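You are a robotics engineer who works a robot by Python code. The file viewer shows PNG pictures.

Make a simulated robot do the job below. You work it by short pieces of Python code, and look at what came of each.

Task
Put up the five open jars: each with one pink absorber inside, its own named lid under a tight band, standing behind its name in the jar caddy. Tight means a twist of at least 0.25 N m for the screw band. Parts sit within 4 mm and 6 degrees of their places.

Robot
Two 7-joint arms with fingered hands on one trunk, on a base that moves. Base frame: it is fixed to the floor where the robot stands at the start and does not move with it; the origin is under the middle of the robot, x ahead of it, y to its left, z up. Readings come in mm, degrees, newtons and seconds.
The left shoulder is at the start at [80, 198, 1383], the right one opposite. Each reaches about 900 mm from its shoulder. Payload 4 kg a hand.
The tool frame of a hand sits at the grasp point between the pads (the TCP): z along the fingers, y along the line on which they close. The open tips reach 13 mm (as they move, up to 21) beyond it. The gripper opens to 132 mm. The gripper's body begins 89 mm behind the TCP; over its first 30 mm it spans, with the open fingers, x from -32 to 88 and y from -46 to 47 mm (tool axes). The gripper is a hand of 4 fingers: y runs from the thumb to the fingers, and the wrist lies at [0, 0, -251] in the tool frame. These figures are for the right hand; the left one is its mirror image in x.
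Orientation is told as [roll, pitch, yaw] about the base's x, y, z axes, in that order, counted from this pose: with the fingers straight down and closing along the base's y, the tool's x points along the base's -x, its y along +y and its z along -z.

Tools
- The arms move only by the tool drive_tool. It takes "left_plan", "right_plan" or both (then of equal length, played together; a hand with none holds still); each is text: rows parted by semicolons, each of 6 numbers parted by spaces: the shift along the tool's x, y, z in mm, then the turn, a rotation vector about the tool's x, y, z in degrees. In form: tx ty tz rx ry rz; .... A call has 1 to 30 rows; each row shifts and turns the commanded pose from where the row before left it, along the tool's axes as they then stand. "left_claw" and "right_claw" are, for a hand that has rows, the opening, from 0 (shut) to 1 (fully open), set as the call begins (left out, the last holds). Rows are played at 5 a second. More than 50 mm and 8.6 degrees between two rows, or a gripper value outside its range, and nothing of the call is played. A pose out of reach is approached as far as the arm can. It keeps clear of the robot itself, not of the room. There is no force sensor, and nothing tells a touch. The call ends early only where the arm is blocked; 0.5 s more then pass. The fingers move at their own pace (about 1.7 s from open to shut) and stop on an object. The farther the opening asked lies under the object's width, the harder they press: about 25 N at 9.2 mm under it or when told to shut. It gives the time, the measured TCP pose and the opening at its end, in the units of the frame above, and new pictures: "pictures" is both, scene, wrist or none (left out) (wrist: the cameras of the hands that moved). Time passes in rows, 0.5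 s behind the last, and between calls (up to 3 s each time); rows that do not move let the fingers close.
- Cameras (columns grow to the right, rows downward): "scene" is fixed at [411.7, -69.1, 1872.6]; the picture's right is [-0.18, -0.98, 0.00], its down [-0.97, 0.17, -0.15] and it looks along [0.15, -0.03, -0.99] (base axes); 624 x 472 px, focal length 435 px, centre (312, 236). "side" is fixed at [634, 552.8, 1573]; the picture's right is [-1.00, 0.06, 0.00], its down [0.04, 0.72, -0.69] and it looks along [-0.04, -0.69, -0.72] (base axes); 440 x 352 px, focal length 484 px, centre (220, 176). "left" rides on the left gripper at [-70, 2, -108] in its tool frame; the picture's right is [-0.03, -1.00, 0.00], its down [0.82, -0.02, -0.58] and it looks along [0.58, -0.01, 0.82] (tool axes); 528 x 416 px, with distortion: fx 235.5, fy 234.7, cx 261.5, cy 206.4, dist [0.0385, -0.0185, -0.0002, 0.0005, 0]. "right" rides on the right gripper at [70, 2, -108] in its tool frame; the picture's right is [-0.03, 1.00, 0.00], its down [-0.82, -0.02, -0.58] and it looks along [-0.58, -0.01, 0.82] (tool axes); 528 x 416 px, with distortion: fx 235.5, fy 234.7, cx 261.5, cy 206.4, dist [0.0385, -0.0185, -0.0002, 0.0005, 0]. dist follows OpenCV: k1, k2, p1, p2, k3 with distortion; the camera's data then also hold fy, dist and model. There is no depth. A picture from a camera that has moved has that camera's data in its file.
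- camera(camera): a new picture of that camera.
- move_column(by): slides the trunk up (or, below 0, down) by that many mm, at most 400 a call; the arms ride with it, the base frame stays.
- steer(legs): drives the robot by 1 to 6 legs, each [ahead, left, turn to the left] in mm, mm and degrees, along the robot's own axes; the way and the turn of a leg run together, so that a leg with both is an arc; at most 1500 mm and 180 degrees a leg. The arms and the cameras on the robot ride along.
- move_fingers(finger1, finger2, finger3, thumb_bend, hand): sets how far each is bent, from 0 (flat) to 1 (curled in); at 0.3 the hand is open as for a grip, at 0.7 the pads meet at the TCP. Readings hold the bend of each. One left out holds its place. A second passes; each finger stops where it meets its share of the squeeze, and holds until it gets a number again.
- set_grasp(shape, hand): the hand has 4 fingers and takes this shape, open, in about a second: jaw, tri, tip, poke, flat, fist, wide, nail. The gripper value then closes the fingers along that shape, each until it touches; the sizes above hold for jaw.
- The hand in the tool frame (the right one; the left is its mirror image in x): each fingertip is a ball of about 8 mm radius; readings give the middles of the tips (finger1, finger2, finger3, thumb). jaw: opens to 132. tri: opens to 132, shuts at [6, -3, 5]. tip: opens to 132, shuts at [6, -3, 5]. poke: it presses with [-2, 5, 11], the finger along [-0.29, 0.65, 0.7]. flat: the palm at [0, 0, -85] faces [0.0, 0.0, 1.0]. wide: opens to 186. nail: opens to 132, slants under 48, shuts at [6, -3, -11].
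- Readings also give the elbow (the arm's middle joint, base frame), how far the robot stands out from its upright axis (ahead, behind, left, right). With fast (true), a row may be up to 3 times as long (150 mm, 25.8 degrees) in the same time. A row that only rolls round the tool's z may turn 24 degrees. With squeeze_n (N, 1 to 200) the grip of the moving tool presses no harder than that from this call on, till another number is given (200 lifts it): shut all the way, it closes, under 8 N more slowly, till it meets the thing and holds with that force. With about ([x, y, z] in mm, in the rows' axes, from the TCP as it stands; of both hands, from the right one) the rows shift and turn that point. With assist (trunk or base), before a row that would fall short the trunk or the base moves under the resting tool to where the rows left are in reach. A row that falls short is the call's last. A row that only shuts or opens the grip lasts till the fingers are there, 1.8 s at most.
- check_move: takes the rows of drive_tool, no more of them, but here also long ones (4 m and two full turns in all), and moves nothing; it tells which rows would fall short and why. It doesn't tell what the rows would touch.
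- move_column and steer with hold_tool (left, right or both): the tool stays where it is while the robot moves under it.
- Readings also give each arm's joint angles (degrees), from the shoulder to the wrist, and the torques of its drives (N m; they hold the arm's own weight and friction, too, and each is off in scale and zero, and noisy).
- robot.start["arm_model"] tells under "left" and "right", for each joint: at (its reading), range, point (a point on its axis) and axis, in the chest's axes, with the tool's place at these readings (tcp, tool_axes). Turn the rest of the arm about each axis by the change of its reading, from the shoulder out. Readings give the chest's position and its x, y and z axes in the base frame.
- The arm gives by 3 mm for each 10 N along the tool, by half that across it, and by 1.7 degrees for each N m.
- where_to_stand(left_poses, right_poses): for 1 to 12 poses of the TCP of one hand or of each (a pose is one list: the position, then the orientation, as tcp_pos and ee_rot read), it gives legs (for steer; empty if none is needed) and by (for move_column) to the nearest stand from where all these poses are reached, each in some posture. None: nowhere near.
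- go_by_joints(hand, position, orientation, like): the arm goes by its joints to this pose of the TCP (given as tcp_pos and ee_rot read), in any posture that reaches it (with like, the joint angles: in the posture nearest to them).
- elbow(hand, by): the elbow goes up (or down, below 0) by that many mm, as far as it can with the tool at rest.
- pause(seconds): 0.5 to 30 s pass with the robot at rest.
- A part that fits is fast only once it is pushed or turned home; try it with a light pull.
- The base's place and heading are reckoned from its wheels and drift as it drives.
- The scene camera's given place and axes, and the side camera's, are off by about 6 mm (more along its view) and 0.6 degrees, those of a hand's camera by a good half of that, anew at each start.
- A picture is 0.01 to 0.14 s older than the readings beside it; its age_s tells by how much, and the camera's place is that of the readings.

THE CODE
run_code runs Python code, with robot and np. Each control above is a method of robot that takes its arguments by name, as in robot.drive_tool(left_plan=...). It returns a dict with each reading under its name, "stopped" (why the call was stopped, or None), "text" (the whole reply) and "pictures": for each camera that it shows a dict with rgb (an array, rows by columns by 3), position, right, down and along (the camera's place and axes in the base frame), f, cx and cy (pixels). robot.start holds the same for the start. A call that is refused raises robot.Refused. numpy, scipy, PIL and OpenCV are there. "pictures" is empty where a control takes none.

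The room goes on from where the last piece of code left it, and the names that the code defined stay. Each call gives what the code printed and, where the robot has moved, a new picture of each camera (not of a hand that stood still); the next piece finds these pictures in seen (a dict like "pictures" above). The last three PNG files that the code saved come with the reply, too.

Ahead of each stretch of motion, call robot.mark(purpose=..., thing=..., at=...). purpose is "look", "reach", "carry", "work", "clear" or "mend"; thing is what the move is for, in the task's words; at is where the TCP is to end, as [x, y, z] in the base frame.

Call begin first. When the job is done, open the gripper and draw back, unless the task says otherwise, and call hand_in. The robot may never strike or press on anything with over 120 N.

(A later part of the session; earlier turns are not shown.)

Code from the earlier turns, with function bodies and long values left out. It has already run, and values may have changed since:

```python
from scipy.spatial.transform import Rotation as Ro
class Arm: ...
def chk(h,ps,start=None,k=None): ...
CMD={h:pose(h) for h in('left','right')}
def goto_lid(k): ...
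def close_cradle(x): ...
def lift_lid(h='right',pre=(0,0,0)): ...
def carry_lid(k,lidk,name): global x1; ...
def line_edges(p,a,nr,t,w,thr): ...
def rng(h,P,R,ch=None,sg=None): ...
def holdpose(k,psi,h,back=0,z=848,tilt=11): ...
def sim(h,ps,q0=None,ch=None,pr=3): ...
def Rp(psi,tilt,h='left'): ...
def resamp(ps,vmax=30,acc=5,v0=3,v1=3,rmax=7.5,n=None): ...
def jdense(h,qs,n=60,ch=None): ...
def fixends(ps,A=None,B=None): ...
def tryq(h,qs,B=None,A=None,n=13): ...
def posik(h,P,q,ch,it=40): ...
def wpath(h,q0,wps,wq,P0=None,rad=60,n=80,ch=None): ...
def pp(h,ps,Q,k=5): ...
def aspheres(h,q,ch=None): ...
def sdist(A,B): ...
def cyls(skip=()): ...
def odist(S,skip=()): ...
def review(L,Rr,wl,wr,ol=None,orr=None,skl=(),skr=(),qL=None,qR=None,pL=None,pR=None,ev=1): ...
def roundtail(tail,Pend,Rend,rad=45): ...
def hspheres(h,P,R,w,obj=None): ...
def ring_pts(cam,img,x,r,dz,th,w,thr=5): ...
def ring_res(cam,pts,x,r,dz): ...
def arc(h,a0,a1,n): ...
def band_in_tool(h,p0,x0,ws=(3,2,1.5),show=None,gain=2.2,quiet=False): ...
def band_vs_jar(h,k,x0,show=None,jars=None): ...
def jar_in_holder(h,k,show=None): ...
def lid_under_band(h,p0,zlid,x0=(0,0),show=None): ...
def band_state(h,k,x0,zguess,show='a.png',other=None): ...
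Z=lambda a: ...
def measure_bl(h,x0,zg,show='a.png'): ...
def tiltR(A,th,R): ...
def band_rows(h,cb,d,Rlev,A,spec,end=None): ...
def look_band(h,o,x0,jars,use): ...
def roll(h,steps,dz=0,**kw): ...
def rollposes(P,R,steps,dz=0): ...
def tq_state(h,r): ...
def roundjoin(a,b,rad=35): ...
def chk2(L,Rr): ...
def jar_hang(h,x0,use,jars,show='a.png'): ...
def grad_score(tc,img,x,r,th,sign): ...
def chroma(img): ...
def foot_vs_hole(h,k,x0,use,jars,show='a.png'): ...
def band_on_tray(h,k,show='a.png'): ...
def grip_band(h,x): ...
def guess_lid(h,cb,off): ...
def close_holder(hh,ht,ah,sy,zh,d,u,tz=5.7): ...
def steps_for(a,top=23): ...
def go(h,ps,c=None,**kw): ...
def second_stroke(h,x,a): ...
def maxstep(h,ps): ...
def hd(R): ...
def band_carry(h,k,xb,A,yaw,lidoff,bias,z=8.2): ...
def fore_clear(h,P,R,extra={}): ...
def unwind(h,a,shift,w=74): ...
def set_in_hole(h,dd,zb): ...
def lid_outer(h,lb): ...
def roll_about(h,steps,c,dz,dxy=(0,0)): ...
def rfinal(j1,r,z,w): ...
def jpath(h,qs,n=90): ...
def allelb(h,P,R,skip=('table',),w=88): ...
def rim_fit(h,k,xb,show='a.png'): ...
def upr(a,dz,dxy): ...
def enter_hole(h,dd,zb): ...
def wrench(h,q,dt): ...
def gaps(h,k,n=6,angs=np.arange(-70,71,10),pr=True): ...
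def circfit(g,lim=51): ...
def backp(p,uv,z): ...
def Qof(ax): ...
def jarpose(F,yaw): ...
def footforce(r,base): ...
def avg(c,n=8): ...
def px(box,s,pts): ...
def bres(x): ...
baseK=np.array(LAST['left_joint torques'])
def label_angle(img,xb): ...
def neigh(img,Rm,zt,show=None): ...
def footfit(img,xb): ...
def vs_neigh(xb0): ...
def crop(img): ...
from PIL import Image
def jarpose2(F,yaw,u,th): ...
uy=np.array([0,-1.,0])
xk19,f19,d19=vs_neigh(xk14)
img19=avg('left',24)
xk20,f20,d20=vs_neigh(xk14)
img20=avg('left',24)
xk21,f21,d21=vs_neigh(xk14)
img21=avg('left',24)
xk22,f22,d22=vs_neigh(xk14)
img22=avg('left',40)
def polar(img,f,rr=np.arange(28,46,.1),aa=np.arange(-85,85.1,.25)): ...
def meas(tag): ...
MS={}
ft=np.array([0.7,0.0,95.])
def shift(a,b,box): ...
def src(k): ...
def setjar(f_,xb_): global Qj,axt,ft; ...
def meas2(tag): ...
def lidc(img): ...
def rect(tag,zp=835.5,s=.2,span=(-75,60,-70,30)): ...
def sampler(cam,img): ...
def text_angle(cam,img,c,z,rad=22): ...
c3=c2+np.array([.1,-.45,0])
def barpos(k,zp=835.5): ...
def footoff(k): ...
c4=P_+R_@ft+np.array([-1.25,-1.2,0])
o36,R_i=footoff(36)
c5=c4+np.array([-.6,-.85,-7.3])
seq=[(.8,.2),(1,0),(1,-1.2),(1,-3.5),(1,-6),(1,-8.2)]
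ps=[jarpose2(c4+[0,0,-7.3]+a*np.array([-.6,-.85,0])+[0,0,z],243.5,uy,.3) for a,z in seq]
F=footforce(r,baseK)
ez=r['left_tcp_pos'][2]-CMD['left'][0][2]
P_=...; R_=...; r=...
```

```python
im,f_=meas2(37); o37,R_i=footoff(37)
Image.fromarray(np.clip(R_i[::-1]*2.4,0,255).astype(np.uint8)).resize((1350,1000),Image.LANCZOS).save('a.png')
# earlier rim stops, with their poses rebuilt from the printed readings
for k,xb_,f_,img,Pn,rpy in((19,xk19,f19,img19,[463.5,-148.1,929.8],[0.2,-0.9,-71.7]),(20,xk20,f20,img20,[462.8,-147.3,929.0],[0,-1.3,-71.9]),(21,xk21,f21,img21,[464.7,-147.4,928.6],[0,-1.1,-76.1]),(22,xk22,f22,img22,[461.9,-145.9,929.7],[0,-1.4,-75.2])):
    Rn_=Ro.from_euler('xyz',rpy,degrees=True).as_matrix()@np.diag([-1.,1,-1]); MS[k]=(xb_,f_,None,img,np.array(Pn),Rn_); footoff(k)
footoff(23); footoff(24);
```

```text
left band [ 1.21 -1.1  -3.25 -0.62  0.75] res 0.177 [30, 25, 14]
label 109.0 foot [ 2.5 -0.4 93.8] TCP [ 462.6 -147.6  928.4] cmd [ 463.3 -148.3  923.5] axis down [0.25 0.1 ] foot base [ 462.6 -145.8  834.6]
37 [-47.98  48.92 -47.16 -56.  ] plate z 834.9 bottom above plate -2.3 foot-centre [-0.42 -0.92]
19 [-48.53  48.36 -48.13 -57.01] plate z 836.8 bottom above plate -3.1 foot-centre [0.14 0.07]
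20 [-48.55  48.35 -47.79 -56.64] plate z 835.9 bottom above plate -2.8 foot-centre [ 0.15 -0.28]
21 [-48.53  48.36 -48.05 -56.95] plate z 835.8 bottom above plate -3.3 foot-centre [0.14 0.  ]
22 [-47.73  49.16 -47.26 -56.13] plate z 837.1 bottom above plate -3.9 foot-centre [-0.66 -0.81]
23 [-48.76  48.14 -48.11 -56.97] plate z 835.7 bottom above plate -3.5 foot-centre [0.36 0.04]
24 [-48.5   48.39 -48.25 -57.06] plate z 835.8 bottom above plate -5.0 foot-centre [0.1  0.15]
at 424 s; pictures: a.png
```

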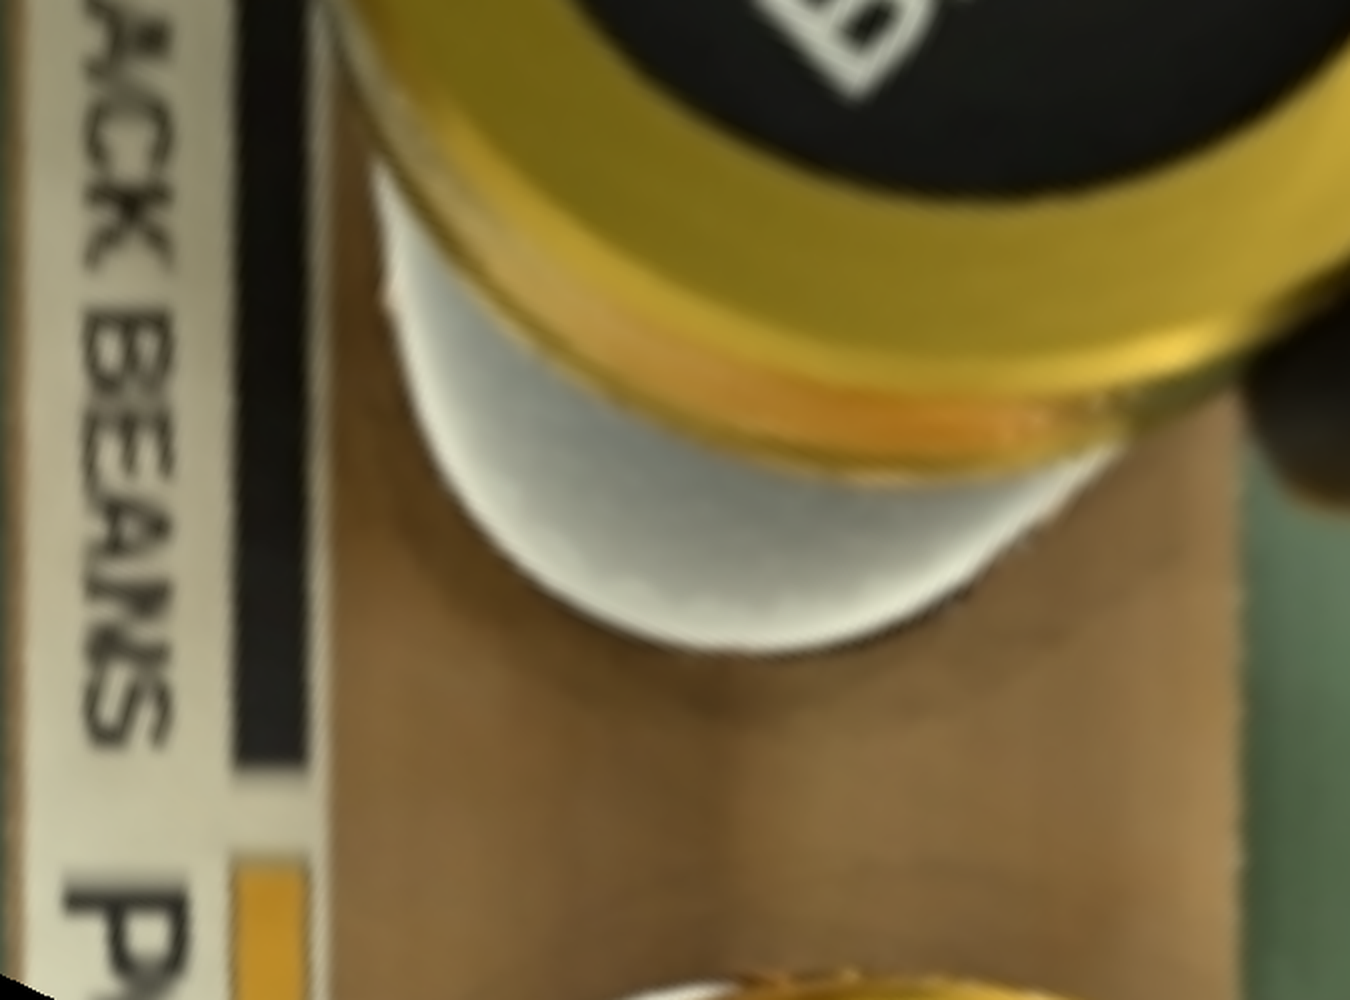

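```python
c6=c5+np.array([-.2,.9,0])
seq=[(0,-4),(.3,0),(1,1.2),(1,.2),(1,-1.4),(1,-3.5),(1,-6),(1,-8.2)]
ps=[jarpose2(c5+a*(c6-c5)+[0,0,z],243.5,uy,.3) for a,z in seq]
r=go('left',ps)
F=footforce(r,baseK); tq_state('left',r)
ez=r['left_tcp_pos'][2]-CMD['left'][0][2]; print('z error',ez)
if ez<2.2 and F[2]<6.5:
    P_,R_=CMD['left']; r=go('left',[(P_+[0,0,-z],R_) for z in(4,9,14,17.5,20)]); footforce(r,baseK)
```

```text
t 426.3 stopped None chest [191.8, -157.2, 1312.6]
  left [464.1, -147.7, 930.1] [-0.1, -0.6, -116.6] err [1.0, -0.3, 6.6] [-0.78, -0.39, -0.1] w 57.7 
    q [-43.8, -57.3, 86.5, 84.1, 62.3, -149.8, 79.3] tq [0.56, 0.62, 4.02, 2.65, 0.05, -0.12, -0.24] 
    tips [[-18.4, 36.1, 4.1], [17.6, 36.2, 4.5], [18.0, -37.9, 5.1], [-20.2, -37.1, 5.5]]
force on foot [-0.5  0.1 16.6] res [ 0.7  1.1  1.7 -2.5  0.4 -0.3  0.3]
  j7 79.3 tq7 -0.24 lag -0.11 z 930.1 w 57.7 tips x [-18.4, 17.6, 18.0, -20.2] | holder [-0.09, 6.97, 11.19, 8.5, 0.69, 0.29, 0.07] (38, 8)
z error 6.589453201920037
at 426 s; pictures: scene, side
```

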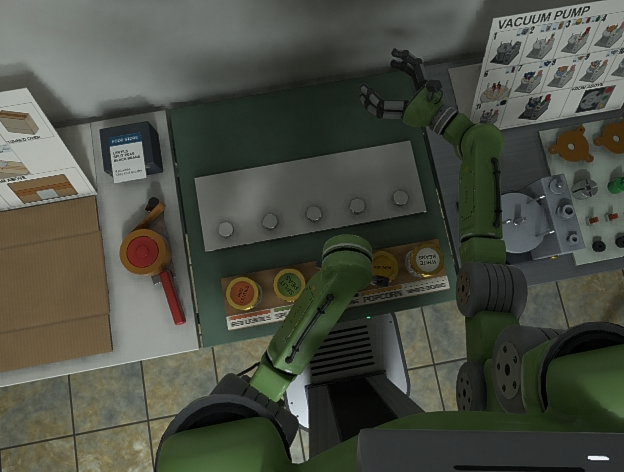

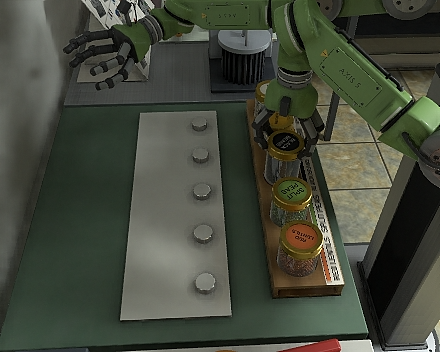

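```python
im,f_=meas2(38); o38,R_i=footoff(38)
Image.fromarray(np.clip(R_i[::-1]*2.4,0,255).astype(np.uint8)).resize((1350,1000),Image.LANCZOS).save('a.png')
im9=avg('side',24); print(lidc(im9)); Image.fromarray(np.clip(im9[120:230,240:330]*2,0,255).astype(np.uint8)).resize((810,990),Image.LANCZOS).save('c.png')
```

```text
left band [ 0.98 -1.18 -3.7  -0.66  0.2 ] res 0.16 [28, 25, 15]
label 109.0 foot [ 2.1 -0.4 93.3] TCP [ 462.6 -147.4  928.3] cmd [ 463.1 -147.4  923.5] axis down [0.22 0.03] foot base [ 462.4 -146.   835. ]
38 [-47.81  49.09 -46.95 -55.79] plate z 834.8 bottom above plate -1.8 foot-centre [-0.59 -1.13]
(array([285.56, 141.25]), np.float64(-31.5))
at 426 s; pictures: a.png, c.png
```

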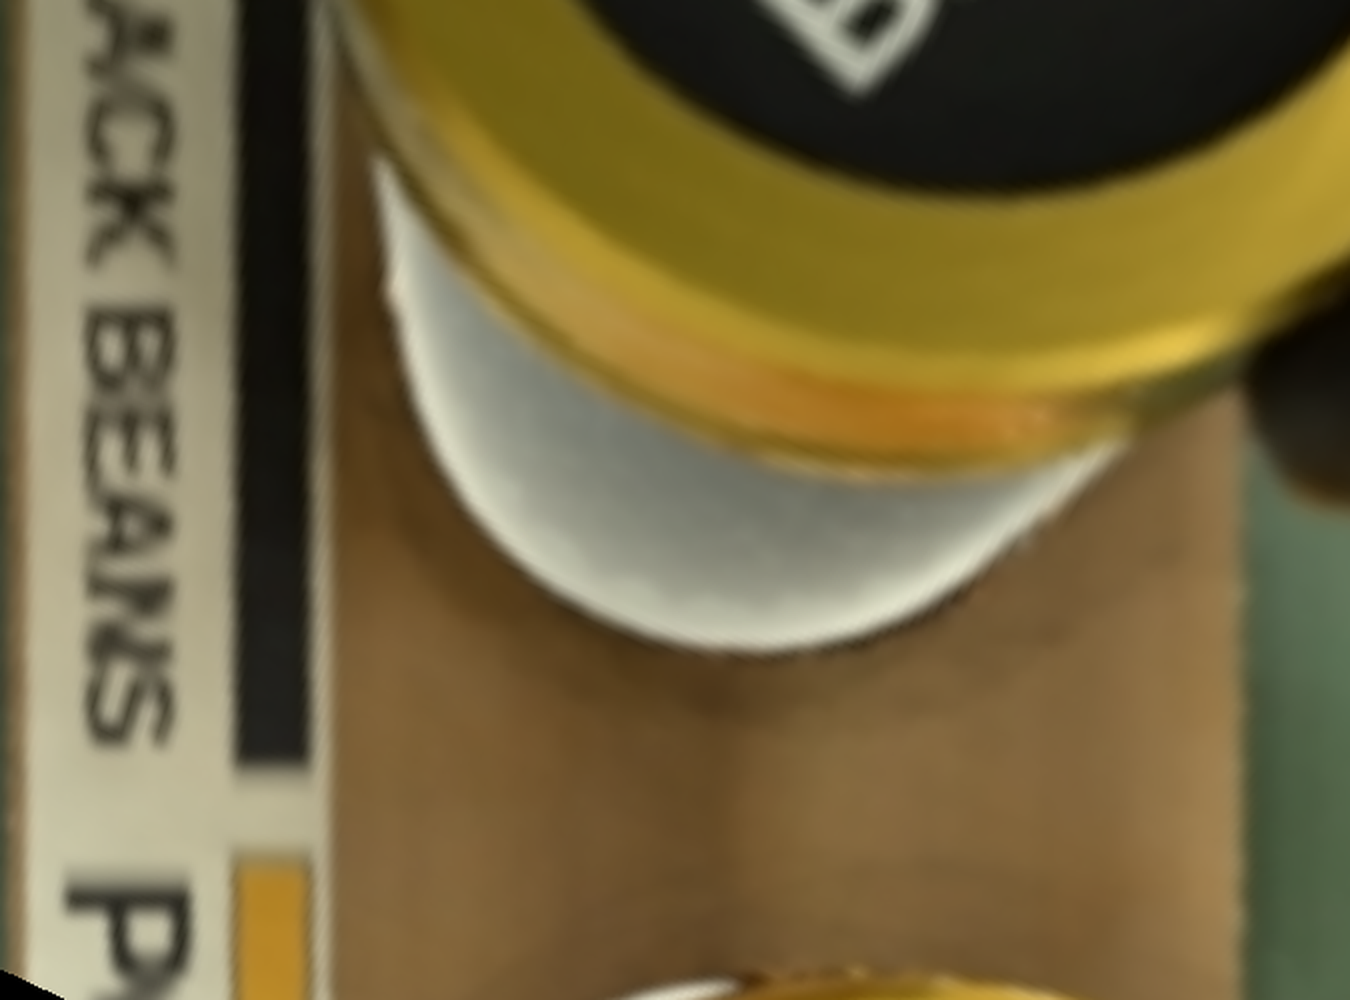

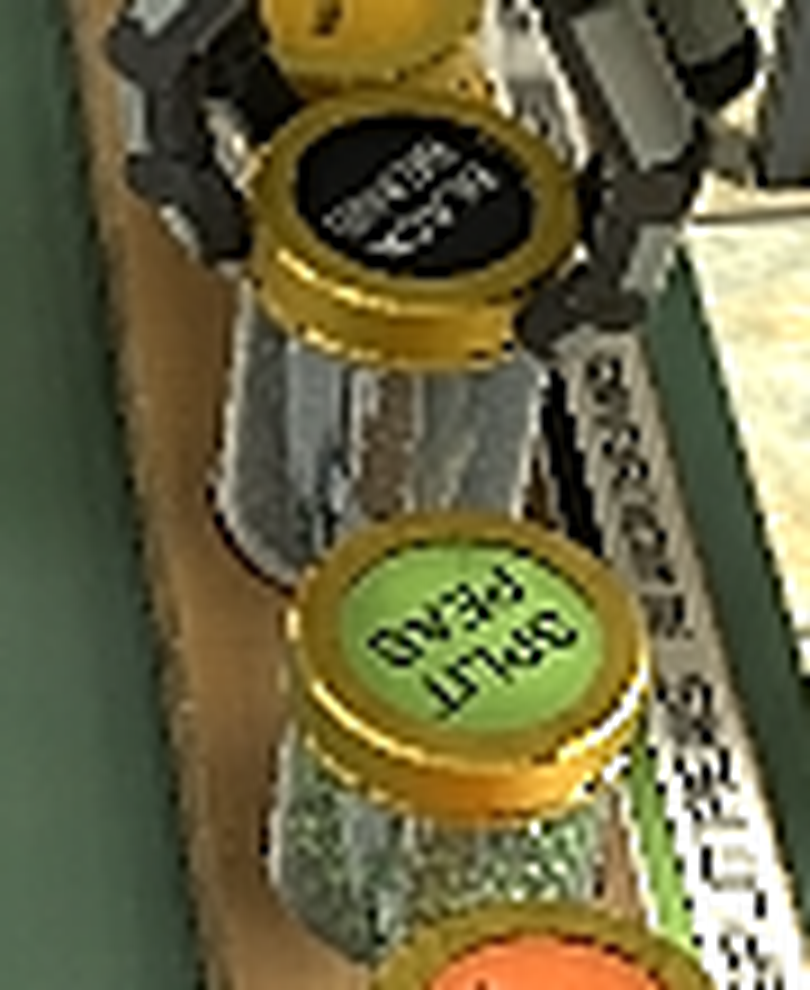

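```python
c7=c6+np.array([-.9,.6,0])
seq=[(0,-4,0),(.3,0,.3),(.8,2.2,1.5),(1,2.4,3.3),(1,1.8,5.2),(1,.6,6.6),(1,-1,7),(1,-2.6,7),(1,-4,7)]
def jp3(F,yaw,tx,ty=-.3):
    v=np.array([tx,ty,0.]); n=np.linalg.norm(v); return jarpose2(F,yaw,v/n,n)
ps=[jp3(c6+a*(c7-c6)+[0,0,z],243.5,t) for a,z,t in seq]
print(maxstep('left',ps)); print(chk('left',ps)); review(ps,None,81,88,skl=('table',),ev=2)
```

```text
(np.float64(4.2), np.float64(1.9))
left 9 1 every row is in reach
every row is in reach
left fingertips at the last pose, as now bent (base frame): [[497.0, -179.0, 919.0], [513.0, -147.0, 917.0], [447.0, -114.0, 925.0], [431.0, -148.0, 927.0]]
0 L [463, -147, 928] [-44, -56, 87, 82, 62, -150, 80] ('cY', 33) | R [862, -315, 1005] [16, -19, 84, 17, 103, -63, 13] ('pump', 74) | LR 98
2 L [465, -147, 934] [-43, -57, 90, 79, 65, -152, 81] ('cY', 36) | R [862, -315, 1005] [16, -19, 84, 17, 103, -63, 13] ('pump', 74) | LR 98
4 L [471, -147, 933] [-40, -55, 94, 72, 70, -155, 81] ('cG', 35) | R [862, -315, 1005] [16, -19, 84, 17, 103, -63, 13] ('pump', 74) | LR 101
6 L [474, -147, 930] [-39, -54, 95, 68, 72, -156, 81] ('cG', 33) | R [862, -315, 1005] [16, -19, 84, 17, 103, -63, 13] ('pump', 74) | LR 104
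8 L [474, -147, 927] [-39, -53, 94, 69, 72, -155, 80] ('cG', 32) | R [862, -315, 1005] [16, -19, 84, 17, 103, -63, 13] ('pump', 74) | LR 104
at 426 s; pictures: scene, side
```

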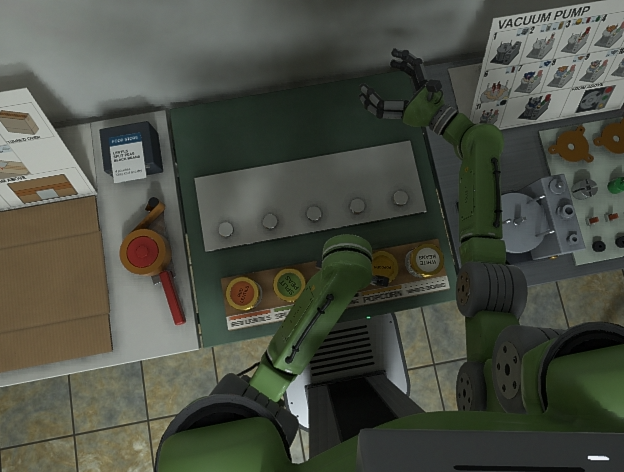

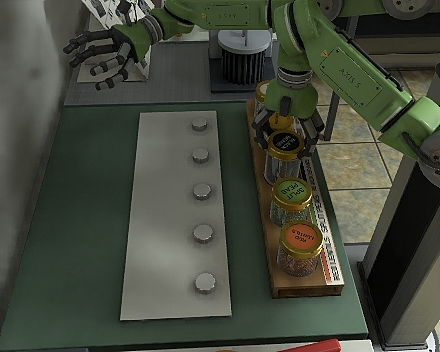

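```python
robot.mark(purpose="work",thing="black beans jar, front edge first into its hole in the jar caddy",at=ps[-1][0].round().tolist())
r=go('left',ps)
F=footforce(r,baseK); tq_state('left',r)
```

```text
t 428.5 stopped None chest [195.1, -158.6, 1313.3]
  left [475.6, -148.3, 928.7] [-6.6, -3.3, -116.3] err [1.9, -1.5, 1.7] [-0.31, -0.37, 0.03] w 57.7 
    q [-38.6, -55.1, 94.6, 70.0, 70.5, -154.2, 79.6] tq [0.08, 4.72, 9.97, 7.02, 0.3, -0.2, -0.15] 
    tips [[-18.4, 36.1, 4.1], [17.6, 35.7, 4.8], [18.0, -37.9, 5.1], [-20.2, -37.1, 5.5]]
force on foot [ 1.8 -0.7 -1. ] res [ 0.2  2.2  1.  -2.8  0.3 -0.3  2.2]
  j7 79.6 tq7 -0.15 lag -0.01 z 928.7 w 57.7 tips x [-18.4, 17.6, 18.0, -20.2] | holder [-0.12, 7.18, 11.16, 8.53, 0.73, 0.22, 0.05] (38, 8)
at 428 s; pictures: scene, left, side
```

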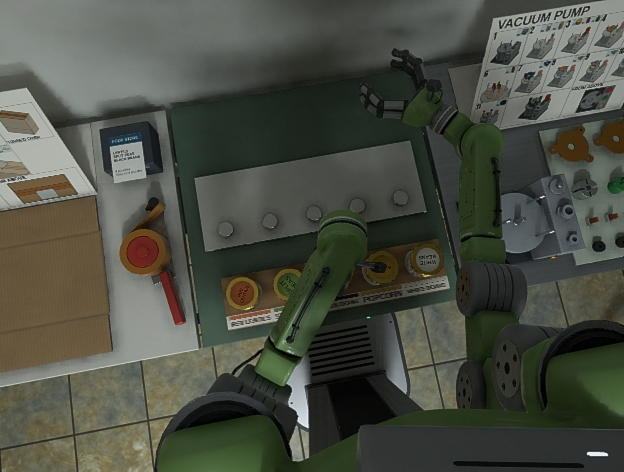

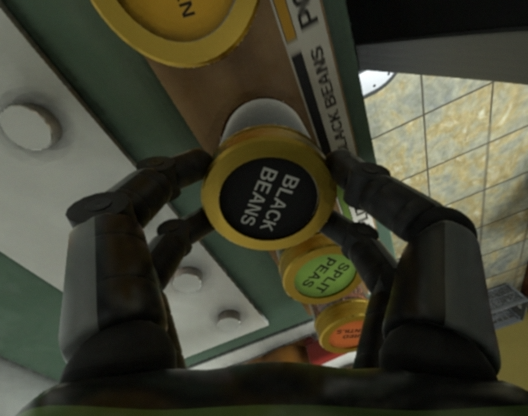

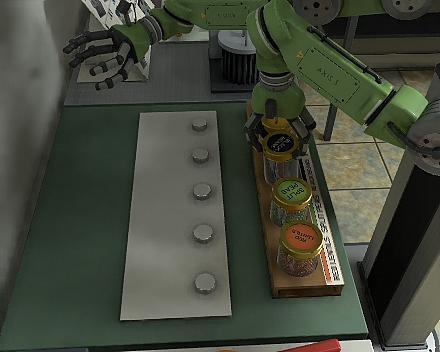

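```python
im,f_=meas2(39); o39,R_i=footoff(39)
Image.fromarray(np.clip(R_i[::-1]*2.4,0,255).astype(np.uint8)).resize((1350,1000),Image.LANCZOS).save('a.png')
im10=avg('side',24); Image.fromarray(np.clip(im10[120:230,240:330]*2,0,255).astype(np.uint8)).resize((810,990),Image.LANCZOS).save('c.png')
xb_,f_,_,_,Pn,Rn_=MS[39]; print('bottom centre z',(Pn+Rn_@(f_+[0,0,2]))[2])
```

```text
left band [ 0.87 -1.13 -3.33 -0.83 -0.17] res 0.147 [28, 26, 14]
label 109.0 foot [ 1.9 -0.1 93.7] TCP [ 473.4 -147.4  927.4] cmd [ 473.7 -146.8  927. ] axis down [-6.67  0.3 ] foot base [ 461.9 -145.6  834.4]
39 [-47.32  49.59 -47.99 -56.72] plate z 835.7 bottom above plate -3.9 foot-centre [-1.09 -0.14]
bottom centre z 832.4403127845582
at 428 s; pictures: a.png, c.png
```

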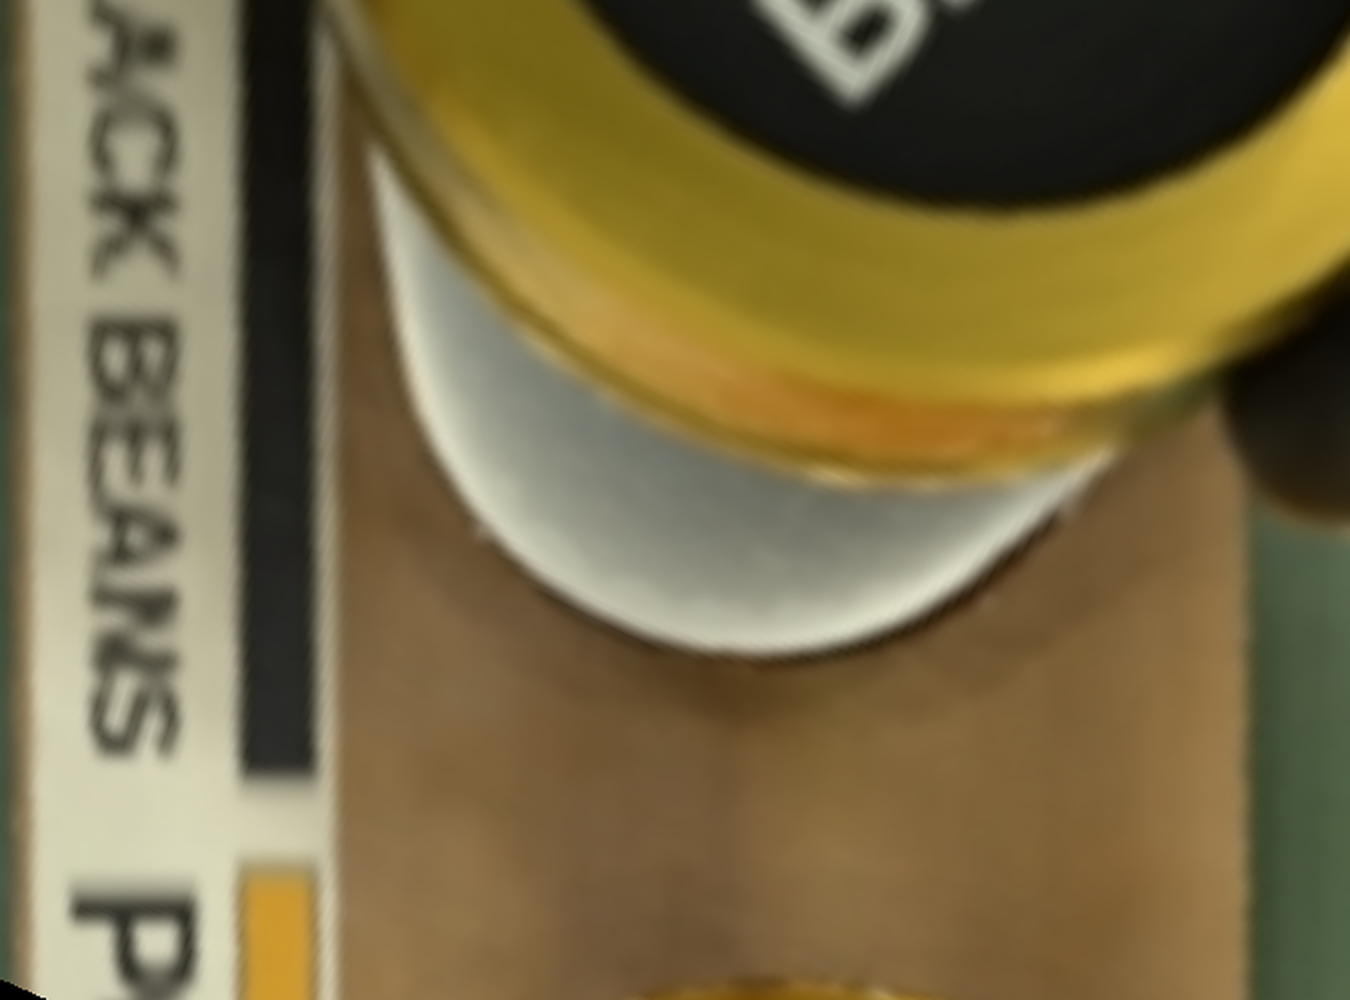

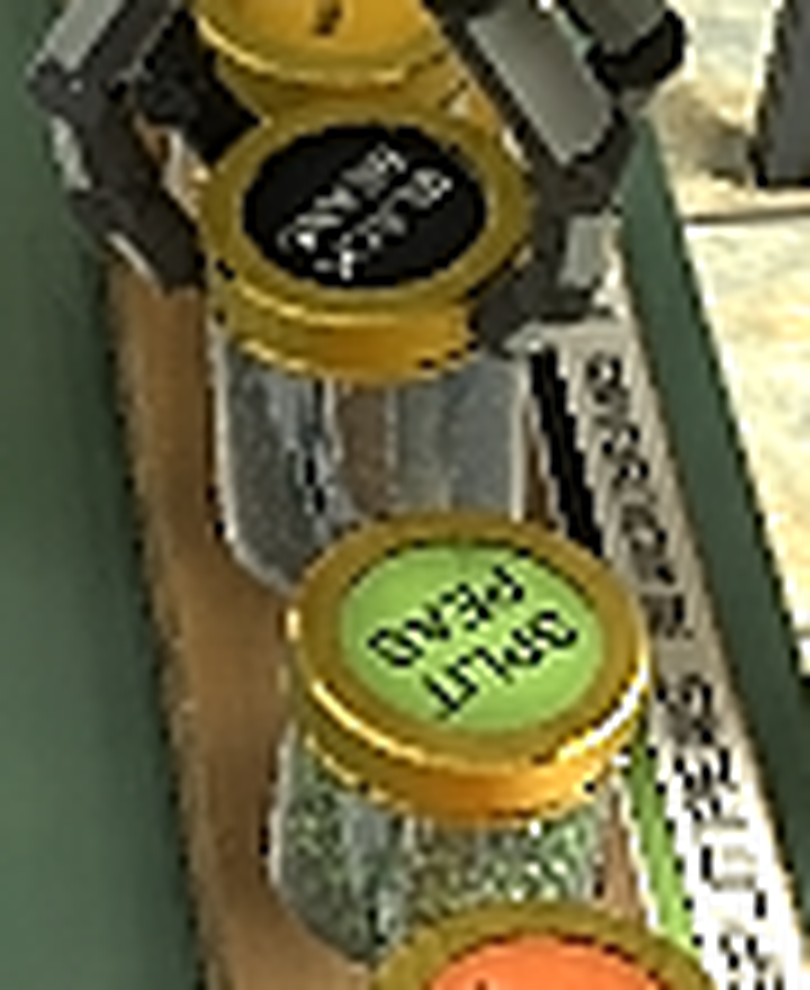

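```python
seq=[(6.9,1.0,-4.5),(6.4,1.9,-5.1),(5.6,2.6,-5.6),(4.7,3.0,-6.0),(3.7,3.2,-6.4),(2.7,3.3,-6.9),(1.7,3.3,-7.5),(.7,3.3,-8.2),(-.2,3.2,-9),(-.5,2.8,-9.8),(-.4,2.2,-10.5)]
ps=[jp3(c7+[x,0,z],243.5,t) for t,x,z in seq]
r=go('left',ps)
F=footforce(r,baseK); tq_state('left',r)
ez=r['left_tcp_pos'][2]-CMD['left'][0][2]; print('z error',ez)
```

```text
t 431.1 stopped None chest [194.5, -159.3, 1311.0]
  left [464.7, -149.1, 928.1] [-0.8, -0.3, -116.6] err [1.0, -2.3, 6.9] [-0.2, 0.5, -0.1] w 57.4 
    q [-43.8, -57.7, 88.2, 82.2, 61.7, -149.2, 78.8] tq [0.1, -2.06, 2.63, 2.28, -0.23, -0.68, -0.22] 
    tips [[-17.7, 37.2, 5.0], [17.8, 36.9, 4.9], [17.7, -37.0, 4.0], [-20.1, -36.0, 5.2]]
force on foot [ 1.3 -2.6 16.9] res [-0.8 -1.1  1.6 -1.1 -0.4  0.3  0.5]
  j7 78.8 tq7 -0.22 lag -0.11 z 928.1 w 57.4 tips x [-17.7, 17.8, 17.7, -20.1] | holder [-0.02, 7.02, 11.21, 8.7, 0.7, 0.23, 0.05] (38, 8)
z error 6.889063483643895
at 431 s; pictures: scene, left, side
```

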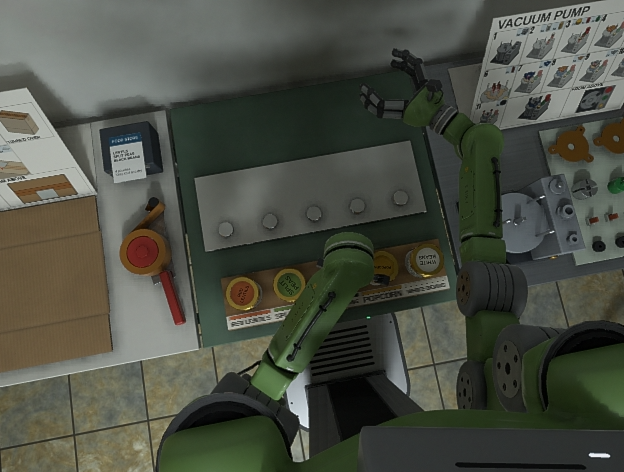

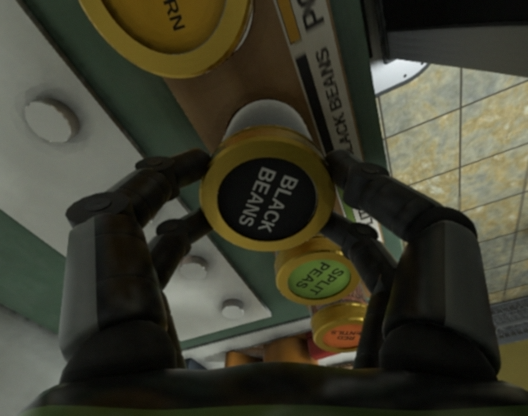

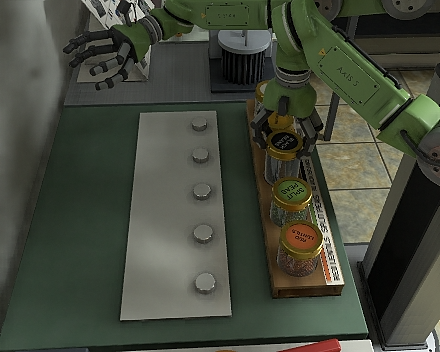

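```python
im,f_=meas2(40); o40,R_i=footoff(40)
Image.fromarray(np.clip(R_i[::-1]*2.4,0,255).astype(np.uint8)).resize((1350,1000),Image.LANCZOS).save('a.png')
im11=avg('side',24); print(lidc(im11)); Image.fromarray(np.clip(im11[120:230,240:330]*2,0,255).astype(np.uint8)).resize((810,990),Image.LANCZOS).save('c.png')
xb_,f_,_,_,Pn,Rn_=MS[40]; print('bottom centre z',(Pn+Rn_@(f_+[0,0,2]))[2])
```

```text
left band [ 0.84 -0.13 -3.93  0.93  0.52] res 0.14 [28, 26, 14]
label 109.5 foot [ 2.5 -2.1 93.1] TCP [ 465.  -148.5  928.8] cmd [ 463.7 -146.8  921.2] axis down [-1.45  1.46] foot base [ 462.8 -145.2  835.7]
40 [-47.35  49.55 -47.56 -56.27] plate z 836.2 bottom above plate -2.5 foot-centre [-1.05 -0.58]
(array([284.13, 140.78]), np.float64(-33.4))
bottom centre z 833.7026716956
at 431 s; pictures: a.png, c.png
```

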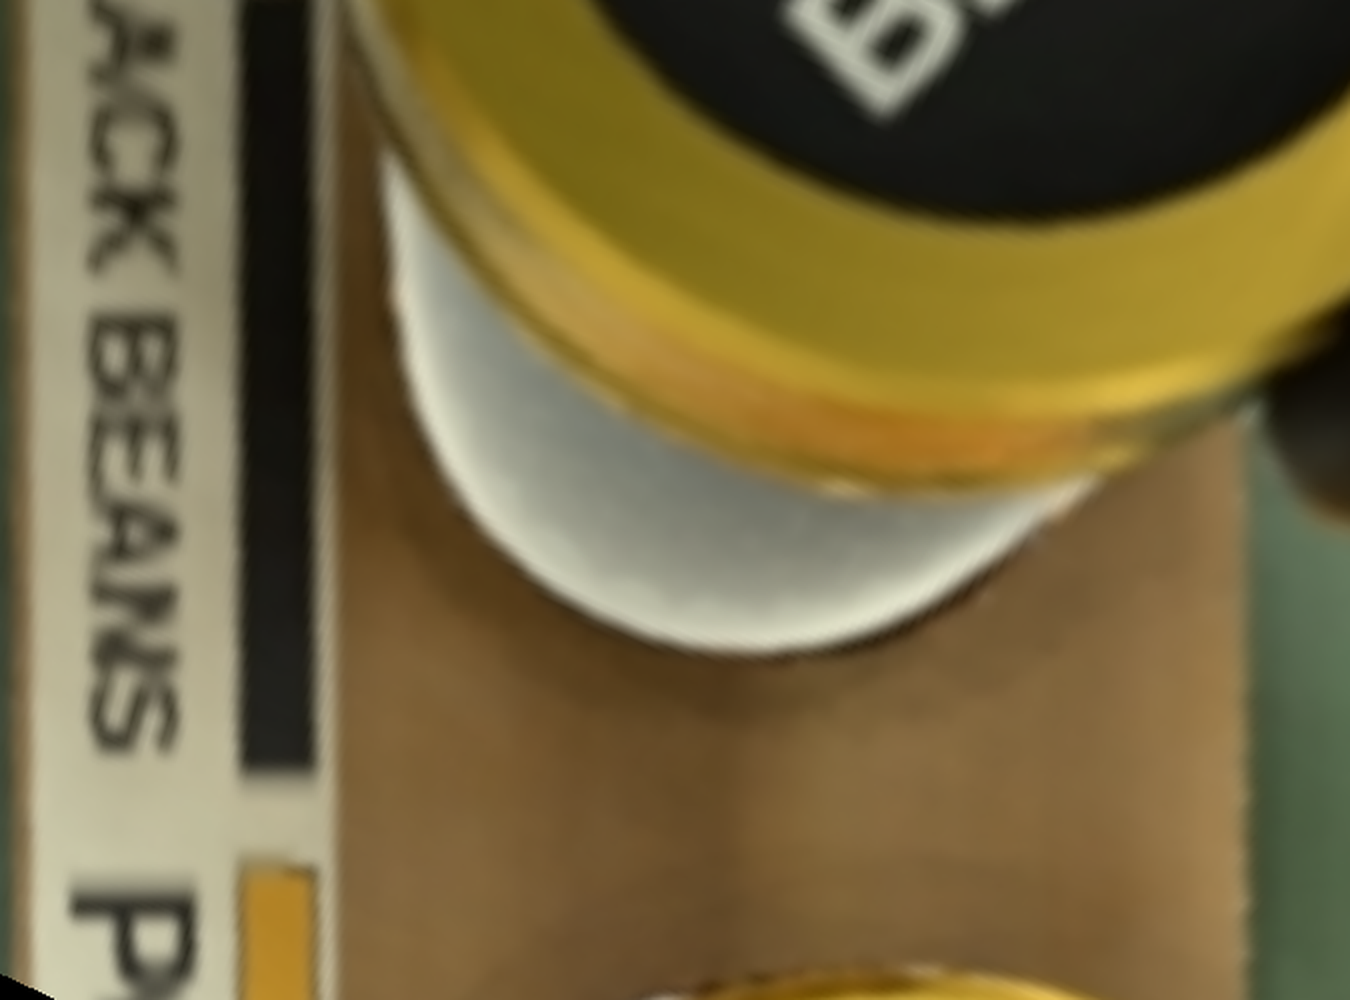

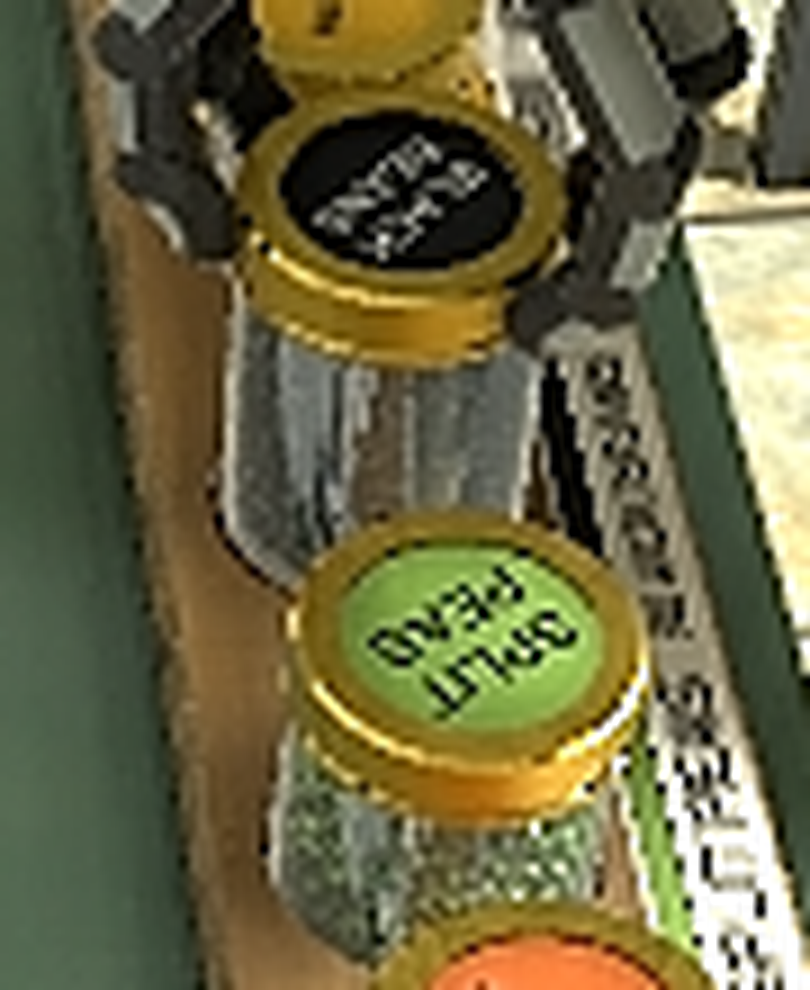

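```python
robot.mark(purpose="mend",thing="black beans jar, turned over its hole in the jar caddy",at=[463,-147,936])
c8=c6+np.array([.1,.2,0])
seq=[(.8,-5,243.5),(.3,0,243.5),(0,3.5,242),(0,5,236),(0,5,228),(0,5,220.5),(0,4.2,215.5),(0,3,214)]
ps=[jp3(c8+[x,0,z],yw,0) for x,z,yw in seq]
full=ps+[jp3(c8+[0,0,-z],205,0) for z in (5,15,27)]
print(maxstep('left',ps)); ok=chk('left',full); print(ok); review(full,None,81,88,skl=('table',),ev=3)
if 'every row' in ok:
    r=go('left',ps); F=footforce(r,baseK); tq_state('left',r)
```

```text
(np.float64(5.5), np.float64(8.0))
left 11 1 every row is in reach
every row is in reach
left fingertips at the last pose, as now bent (base frame): [[461.0, -188.0, 899.0], [494.0, -173.0, 899.0], [463.0, -106.0, 901.0], [429.0, -123.0, 900.0]]
0 L [464, -147, 927] [-44, -58, 88, 82, 62, -149, 79] ('cY', 34) | R [862, -315, 1005] [16, -20, 85, 17, 102, -62, 13] ('pump', 73) | LR 99
3 L [463, -147, 937] [-44, -58, 90, 82, 64, -153, 74] ('cY', 32) | R [862, -315, 1005] [16, -20, 85, 17, 102, -62, 13] ('pump', 73) | LR 97
6 L [462, -147, 936] [-44, -56, 86, 85, 68, -157, 58] ('cY', 22) | R [862, -315, 1005] [16, -20, 85, 17, 102, -62, 13] ('pump', 73) | LR 109
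9 L [462, -147, 917] [-45, -51, 77, 89, 68, -157, 47] ('cY', 9) | R [862, -315, 1005] [16, -20, 85, 17, 102, -62, 13] ('pump', 73) | LR 125
10 L [462, -147, 905] [-45, -49, 73, 90, 66, -155, 46] ('cY', 4) | R [862, -315, 1005] [16, -20, 85, 17, 102, -62, 13] ('pump', 73) | LR 130
t 433.0 stopped None chest [196.2, -158.5, 1312.0]
  left [462.3, -148.1, 935.2] [-0.8, -0.6, -146.1] err [-0.1, -0.9, 0.5] [-0.33, 0.29, -0.1] w 57.8 
    q [-44.4, -56.3, 86.2, 84.9, 66.7, -155.3, 55.0] tq [0.05, 4.25, 10.6, 8.0, 0.08, -0.21, -0.26] 
    tips [[-17.7, 37.2, 5.0], [17.9, 36.2, 5.1], [17.6, -37.6, 4.5], [-20.1, -36.0, 5.2]]
force on foot [ 0.6 -0.5 -1.3] res [-0.3  0.   1.2 -1.3  0.  -0.1 -0.3]
  j7 55.0 tq7 -0.26 lag -0.11 z 935.2 w 57.8 tips x [-17.7, 17.9, 17.6, -20.1] | holder [-0.13, 6.96, 11.3, 8.61, 0.73, 0.2, 0.03] (38, 8)
at 433 s; pictures: scene, left, side
```

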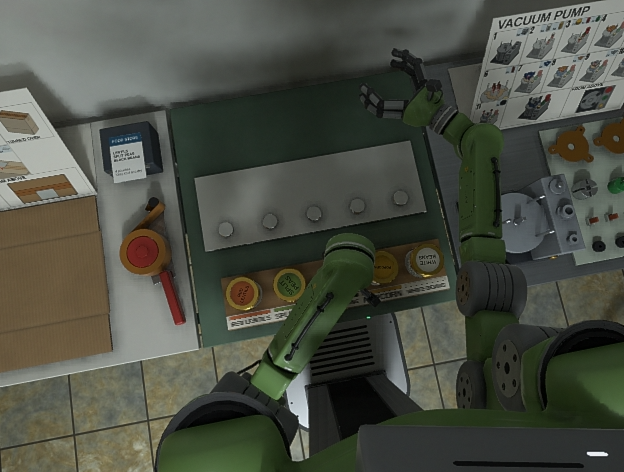

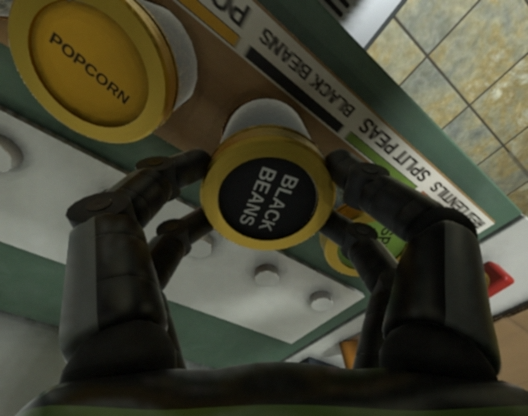

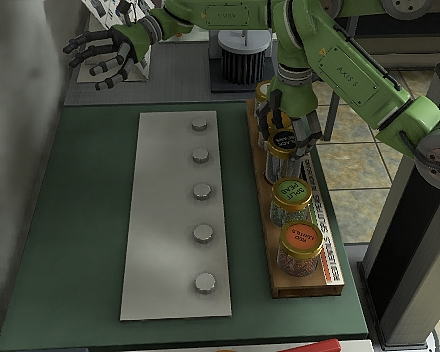

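```python
im,f_=meas2(41); o41,R_i=footoff(41)
Image.fromarray(np.clip(R_i[::-1]*2.4,0,255).astype(np.uint8)).resize((1350,1000),Image.LANCZOS).save('a.png')
```

```text
left band [ 0.79 -0.61 -3.3   0.39 -0.39] res 0.138 [28, 26, 12]
label 109.0 foot [ 2.  -0.5 93.7] TCP [ 461.2 -147.4  935.3] cmd [ 462.4 -147.2  934.7] axis down [-0.37  0.66] foot base [ 460.9 -145.4  841.6]
41 [-44.83  49.69 -48.92 -58.67] plate z 816.4 bottom above plate 23.2 foot-centre [-2.38  1.3 ]
at 433 s; pictures: a.png
```

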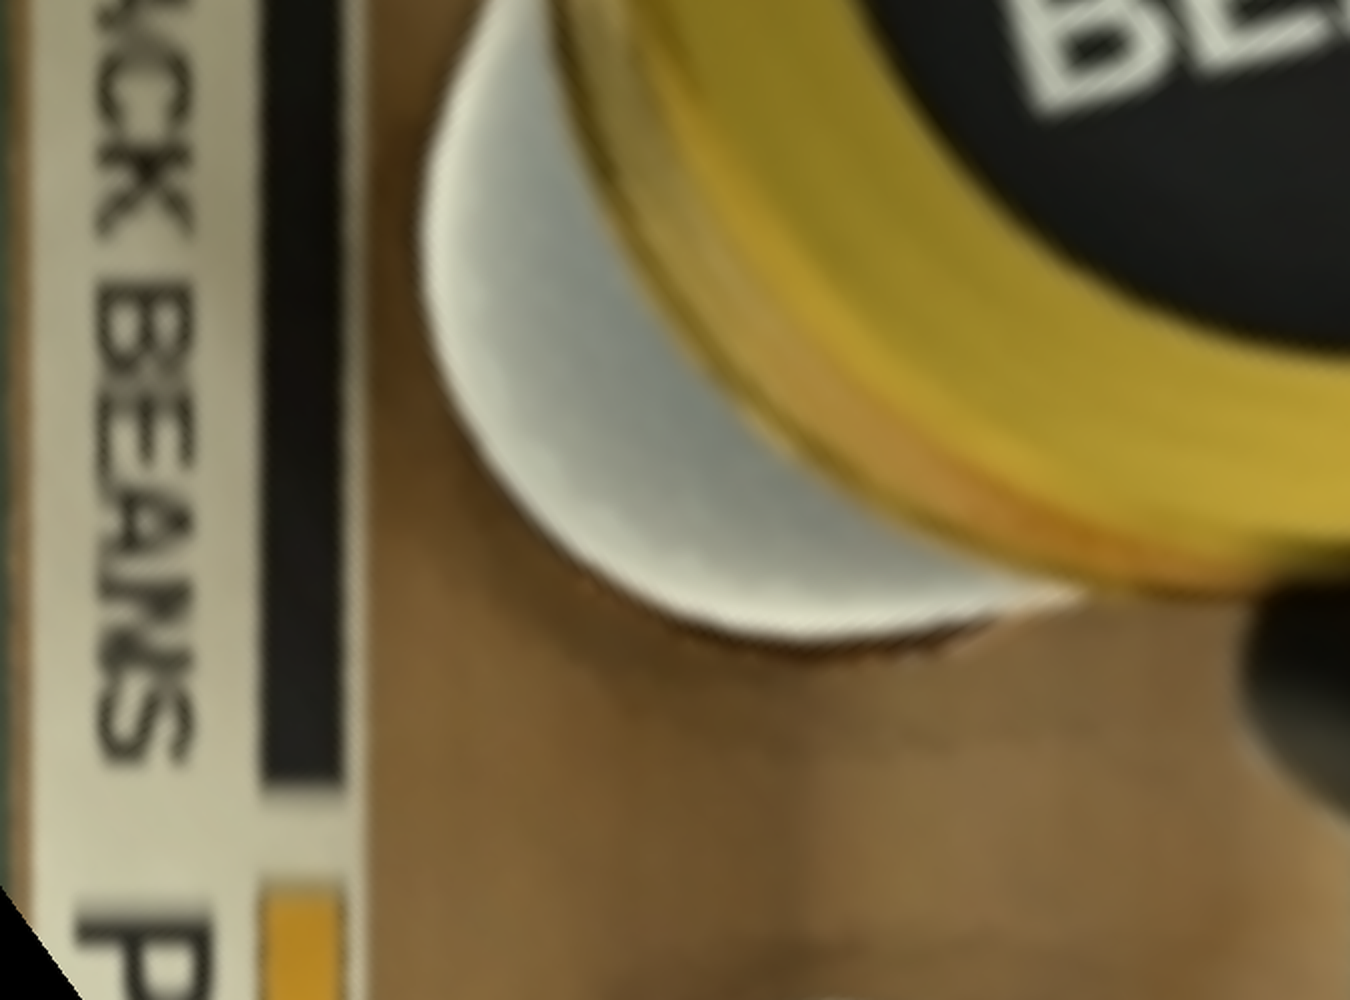

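```python
def footoff2(k,zp=835.3):
    v,R_i=barpos(k,zp); o=np.array([-v[0]-48.4,-(v[2]+v[3])/2-52.5]); print(k,v.round(2),'bottom z',round(MS[k][4][2]-MS[k][0][2]-99,1),'foot-centre',o.round(2)); return o,R_i
for k in (31,32,33,34,36,37,38,39,40,41): o,R_i=footoff2(k)
```

```text
31 [-46.72  50.07 -49.24 -58.3 ] bottom z 835.0 foot-centre [-1.68  1.27]
32 [-48.37  48.61 -48.48 -57.34] bottom z 832.3 foot-centre [-0.03  0.41]
33 [-47.47  49.21 -47.24 -56.09] bottom z 831.5 foot-centre [-0.93 -0.83]
34 [-47.72  48.94 -47.41 -56.27] bottom z 833.1 foot-centre [-0.68 -0.66]
36 [-48.7   48.26 -48.87 -57.79] bottom z 834.7 foot-centre [0.3  0.83]
37 [-47.94  48.78 -47.19 -56.02] bottom z 832.6 foot-centre [-0.46 -0.9 ]
38 [-47.76  48.9  -47.   -55.82] bottom z 833.1 foot-centre [-0.64 -1.09]
39 [-47.4   49.67 -47.96 -56.71] bottom z 831.7 foot-centre [-1.   -0.17]
40 [-47.45  49.88 -47.47 -56.22] bottom z 833.7 foot-centre [-0.95 -0.65]
41 [-45.54  42.45 -48.68 -57.62] bottom z 839.6 foot-centre [-2.86  0.65]
at 433 s; pictures: none, as the robot has not moved
```

```python
setjar([2.0,-.5,93.7],[.79,-.61,-3.3])
P_,R_=CMD['left']; c9=P_+R_@ft+np.array([2.7,-.5,0]); print(c9)
robot.mark(purpose="carry",thing="black beans jar into its place in the jar caddy",at=[463,-147,905])
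ps=[jp3(c9+[x,0,z],214,0) for x,z in((-.6,-.5),(0,-2.4),(0,-4.4))]
r=go('left',ps); F=footforce(r,baseK); tq_state('left',r)
```

```text
[ 465.39047458 -145.11580308  839.72481291]
t 433.8 stopped None chest [196.3, -158.5, 1312.0]
  left [465.1, -146.3, 929.8] [-0.1, -0.7, -146.0] err [0.0, 0.3, -0.5] [-0.26, 0.01, -0.0] w 57.8 
    q [-43.6, -55.3, 83.7, 86.5, 65.8, -154.0, 53.2] tq [0.05, 3.23, 9.48, 7.55, 0.0, -0.21, -0.28] 
    tips [[-17.7, 37.2, 5.0], [17.9, 36.2, 5.1], [17.6, -37.6, 4.5], [-20.1, -36.0, 5.2]]
force on foot [ 0.2 -0.4  1.5] res [-0.4 -0.8  0.9 -0.5 -0.2  0.2 -0.8]
  j7 53.2 tq7 -0.28 lag -0.0 z 929.8 w 57.8 tips x [-17.7, 17.9, 17.6, -20.1] | holder [-0.04, 7.04, 11.13, 8.66, 0.75, 0.22, 0.02] (38, 8)
at 434 s; pictures: scene, left, side
```

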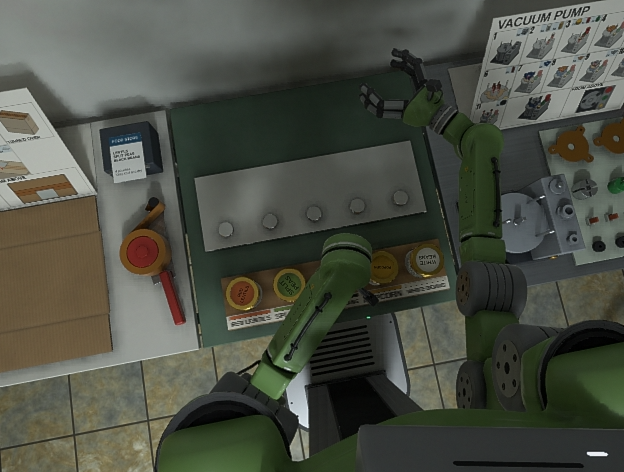

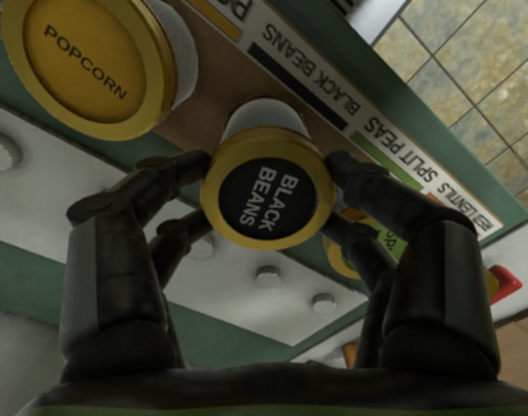

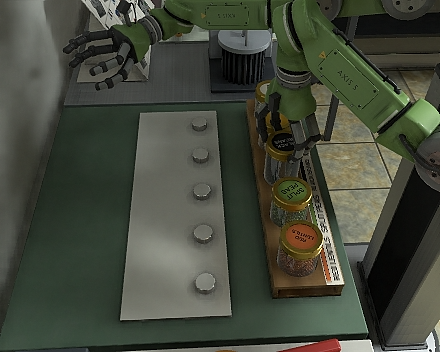

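```python
im,f_=meas2(42); o42,R_i=footoff2(42)
Image.fromarray(np.clip(R_i[::-1]*2.4,0,255).astype(np.uint8)).resize((1350,1000),Image.LANCZOS).save('a.png')
print(lidc(avg('side',24)))
```

```text
left band [ 0.79 -0.63 -3.32  0.39 -0.39] res 0.148 [28, 26, 11]
label 109.0 foot [ 2.  -0.4 93.7] TCP [ 462.4 -145.5  930.4] cmd [ 465.1 -146.6  930.3] axis down [-0.04  0.1 ] foot base [ 462.7 -144.4  836.7]
42 [-48.85  42.83 -48.76 -57.39] bottom z 834.7 foot-centre [0.45 0.57]
(array([284.46, 141.6 ]), np.float64(-23.6))
at 434 s; pictures: a.png
```

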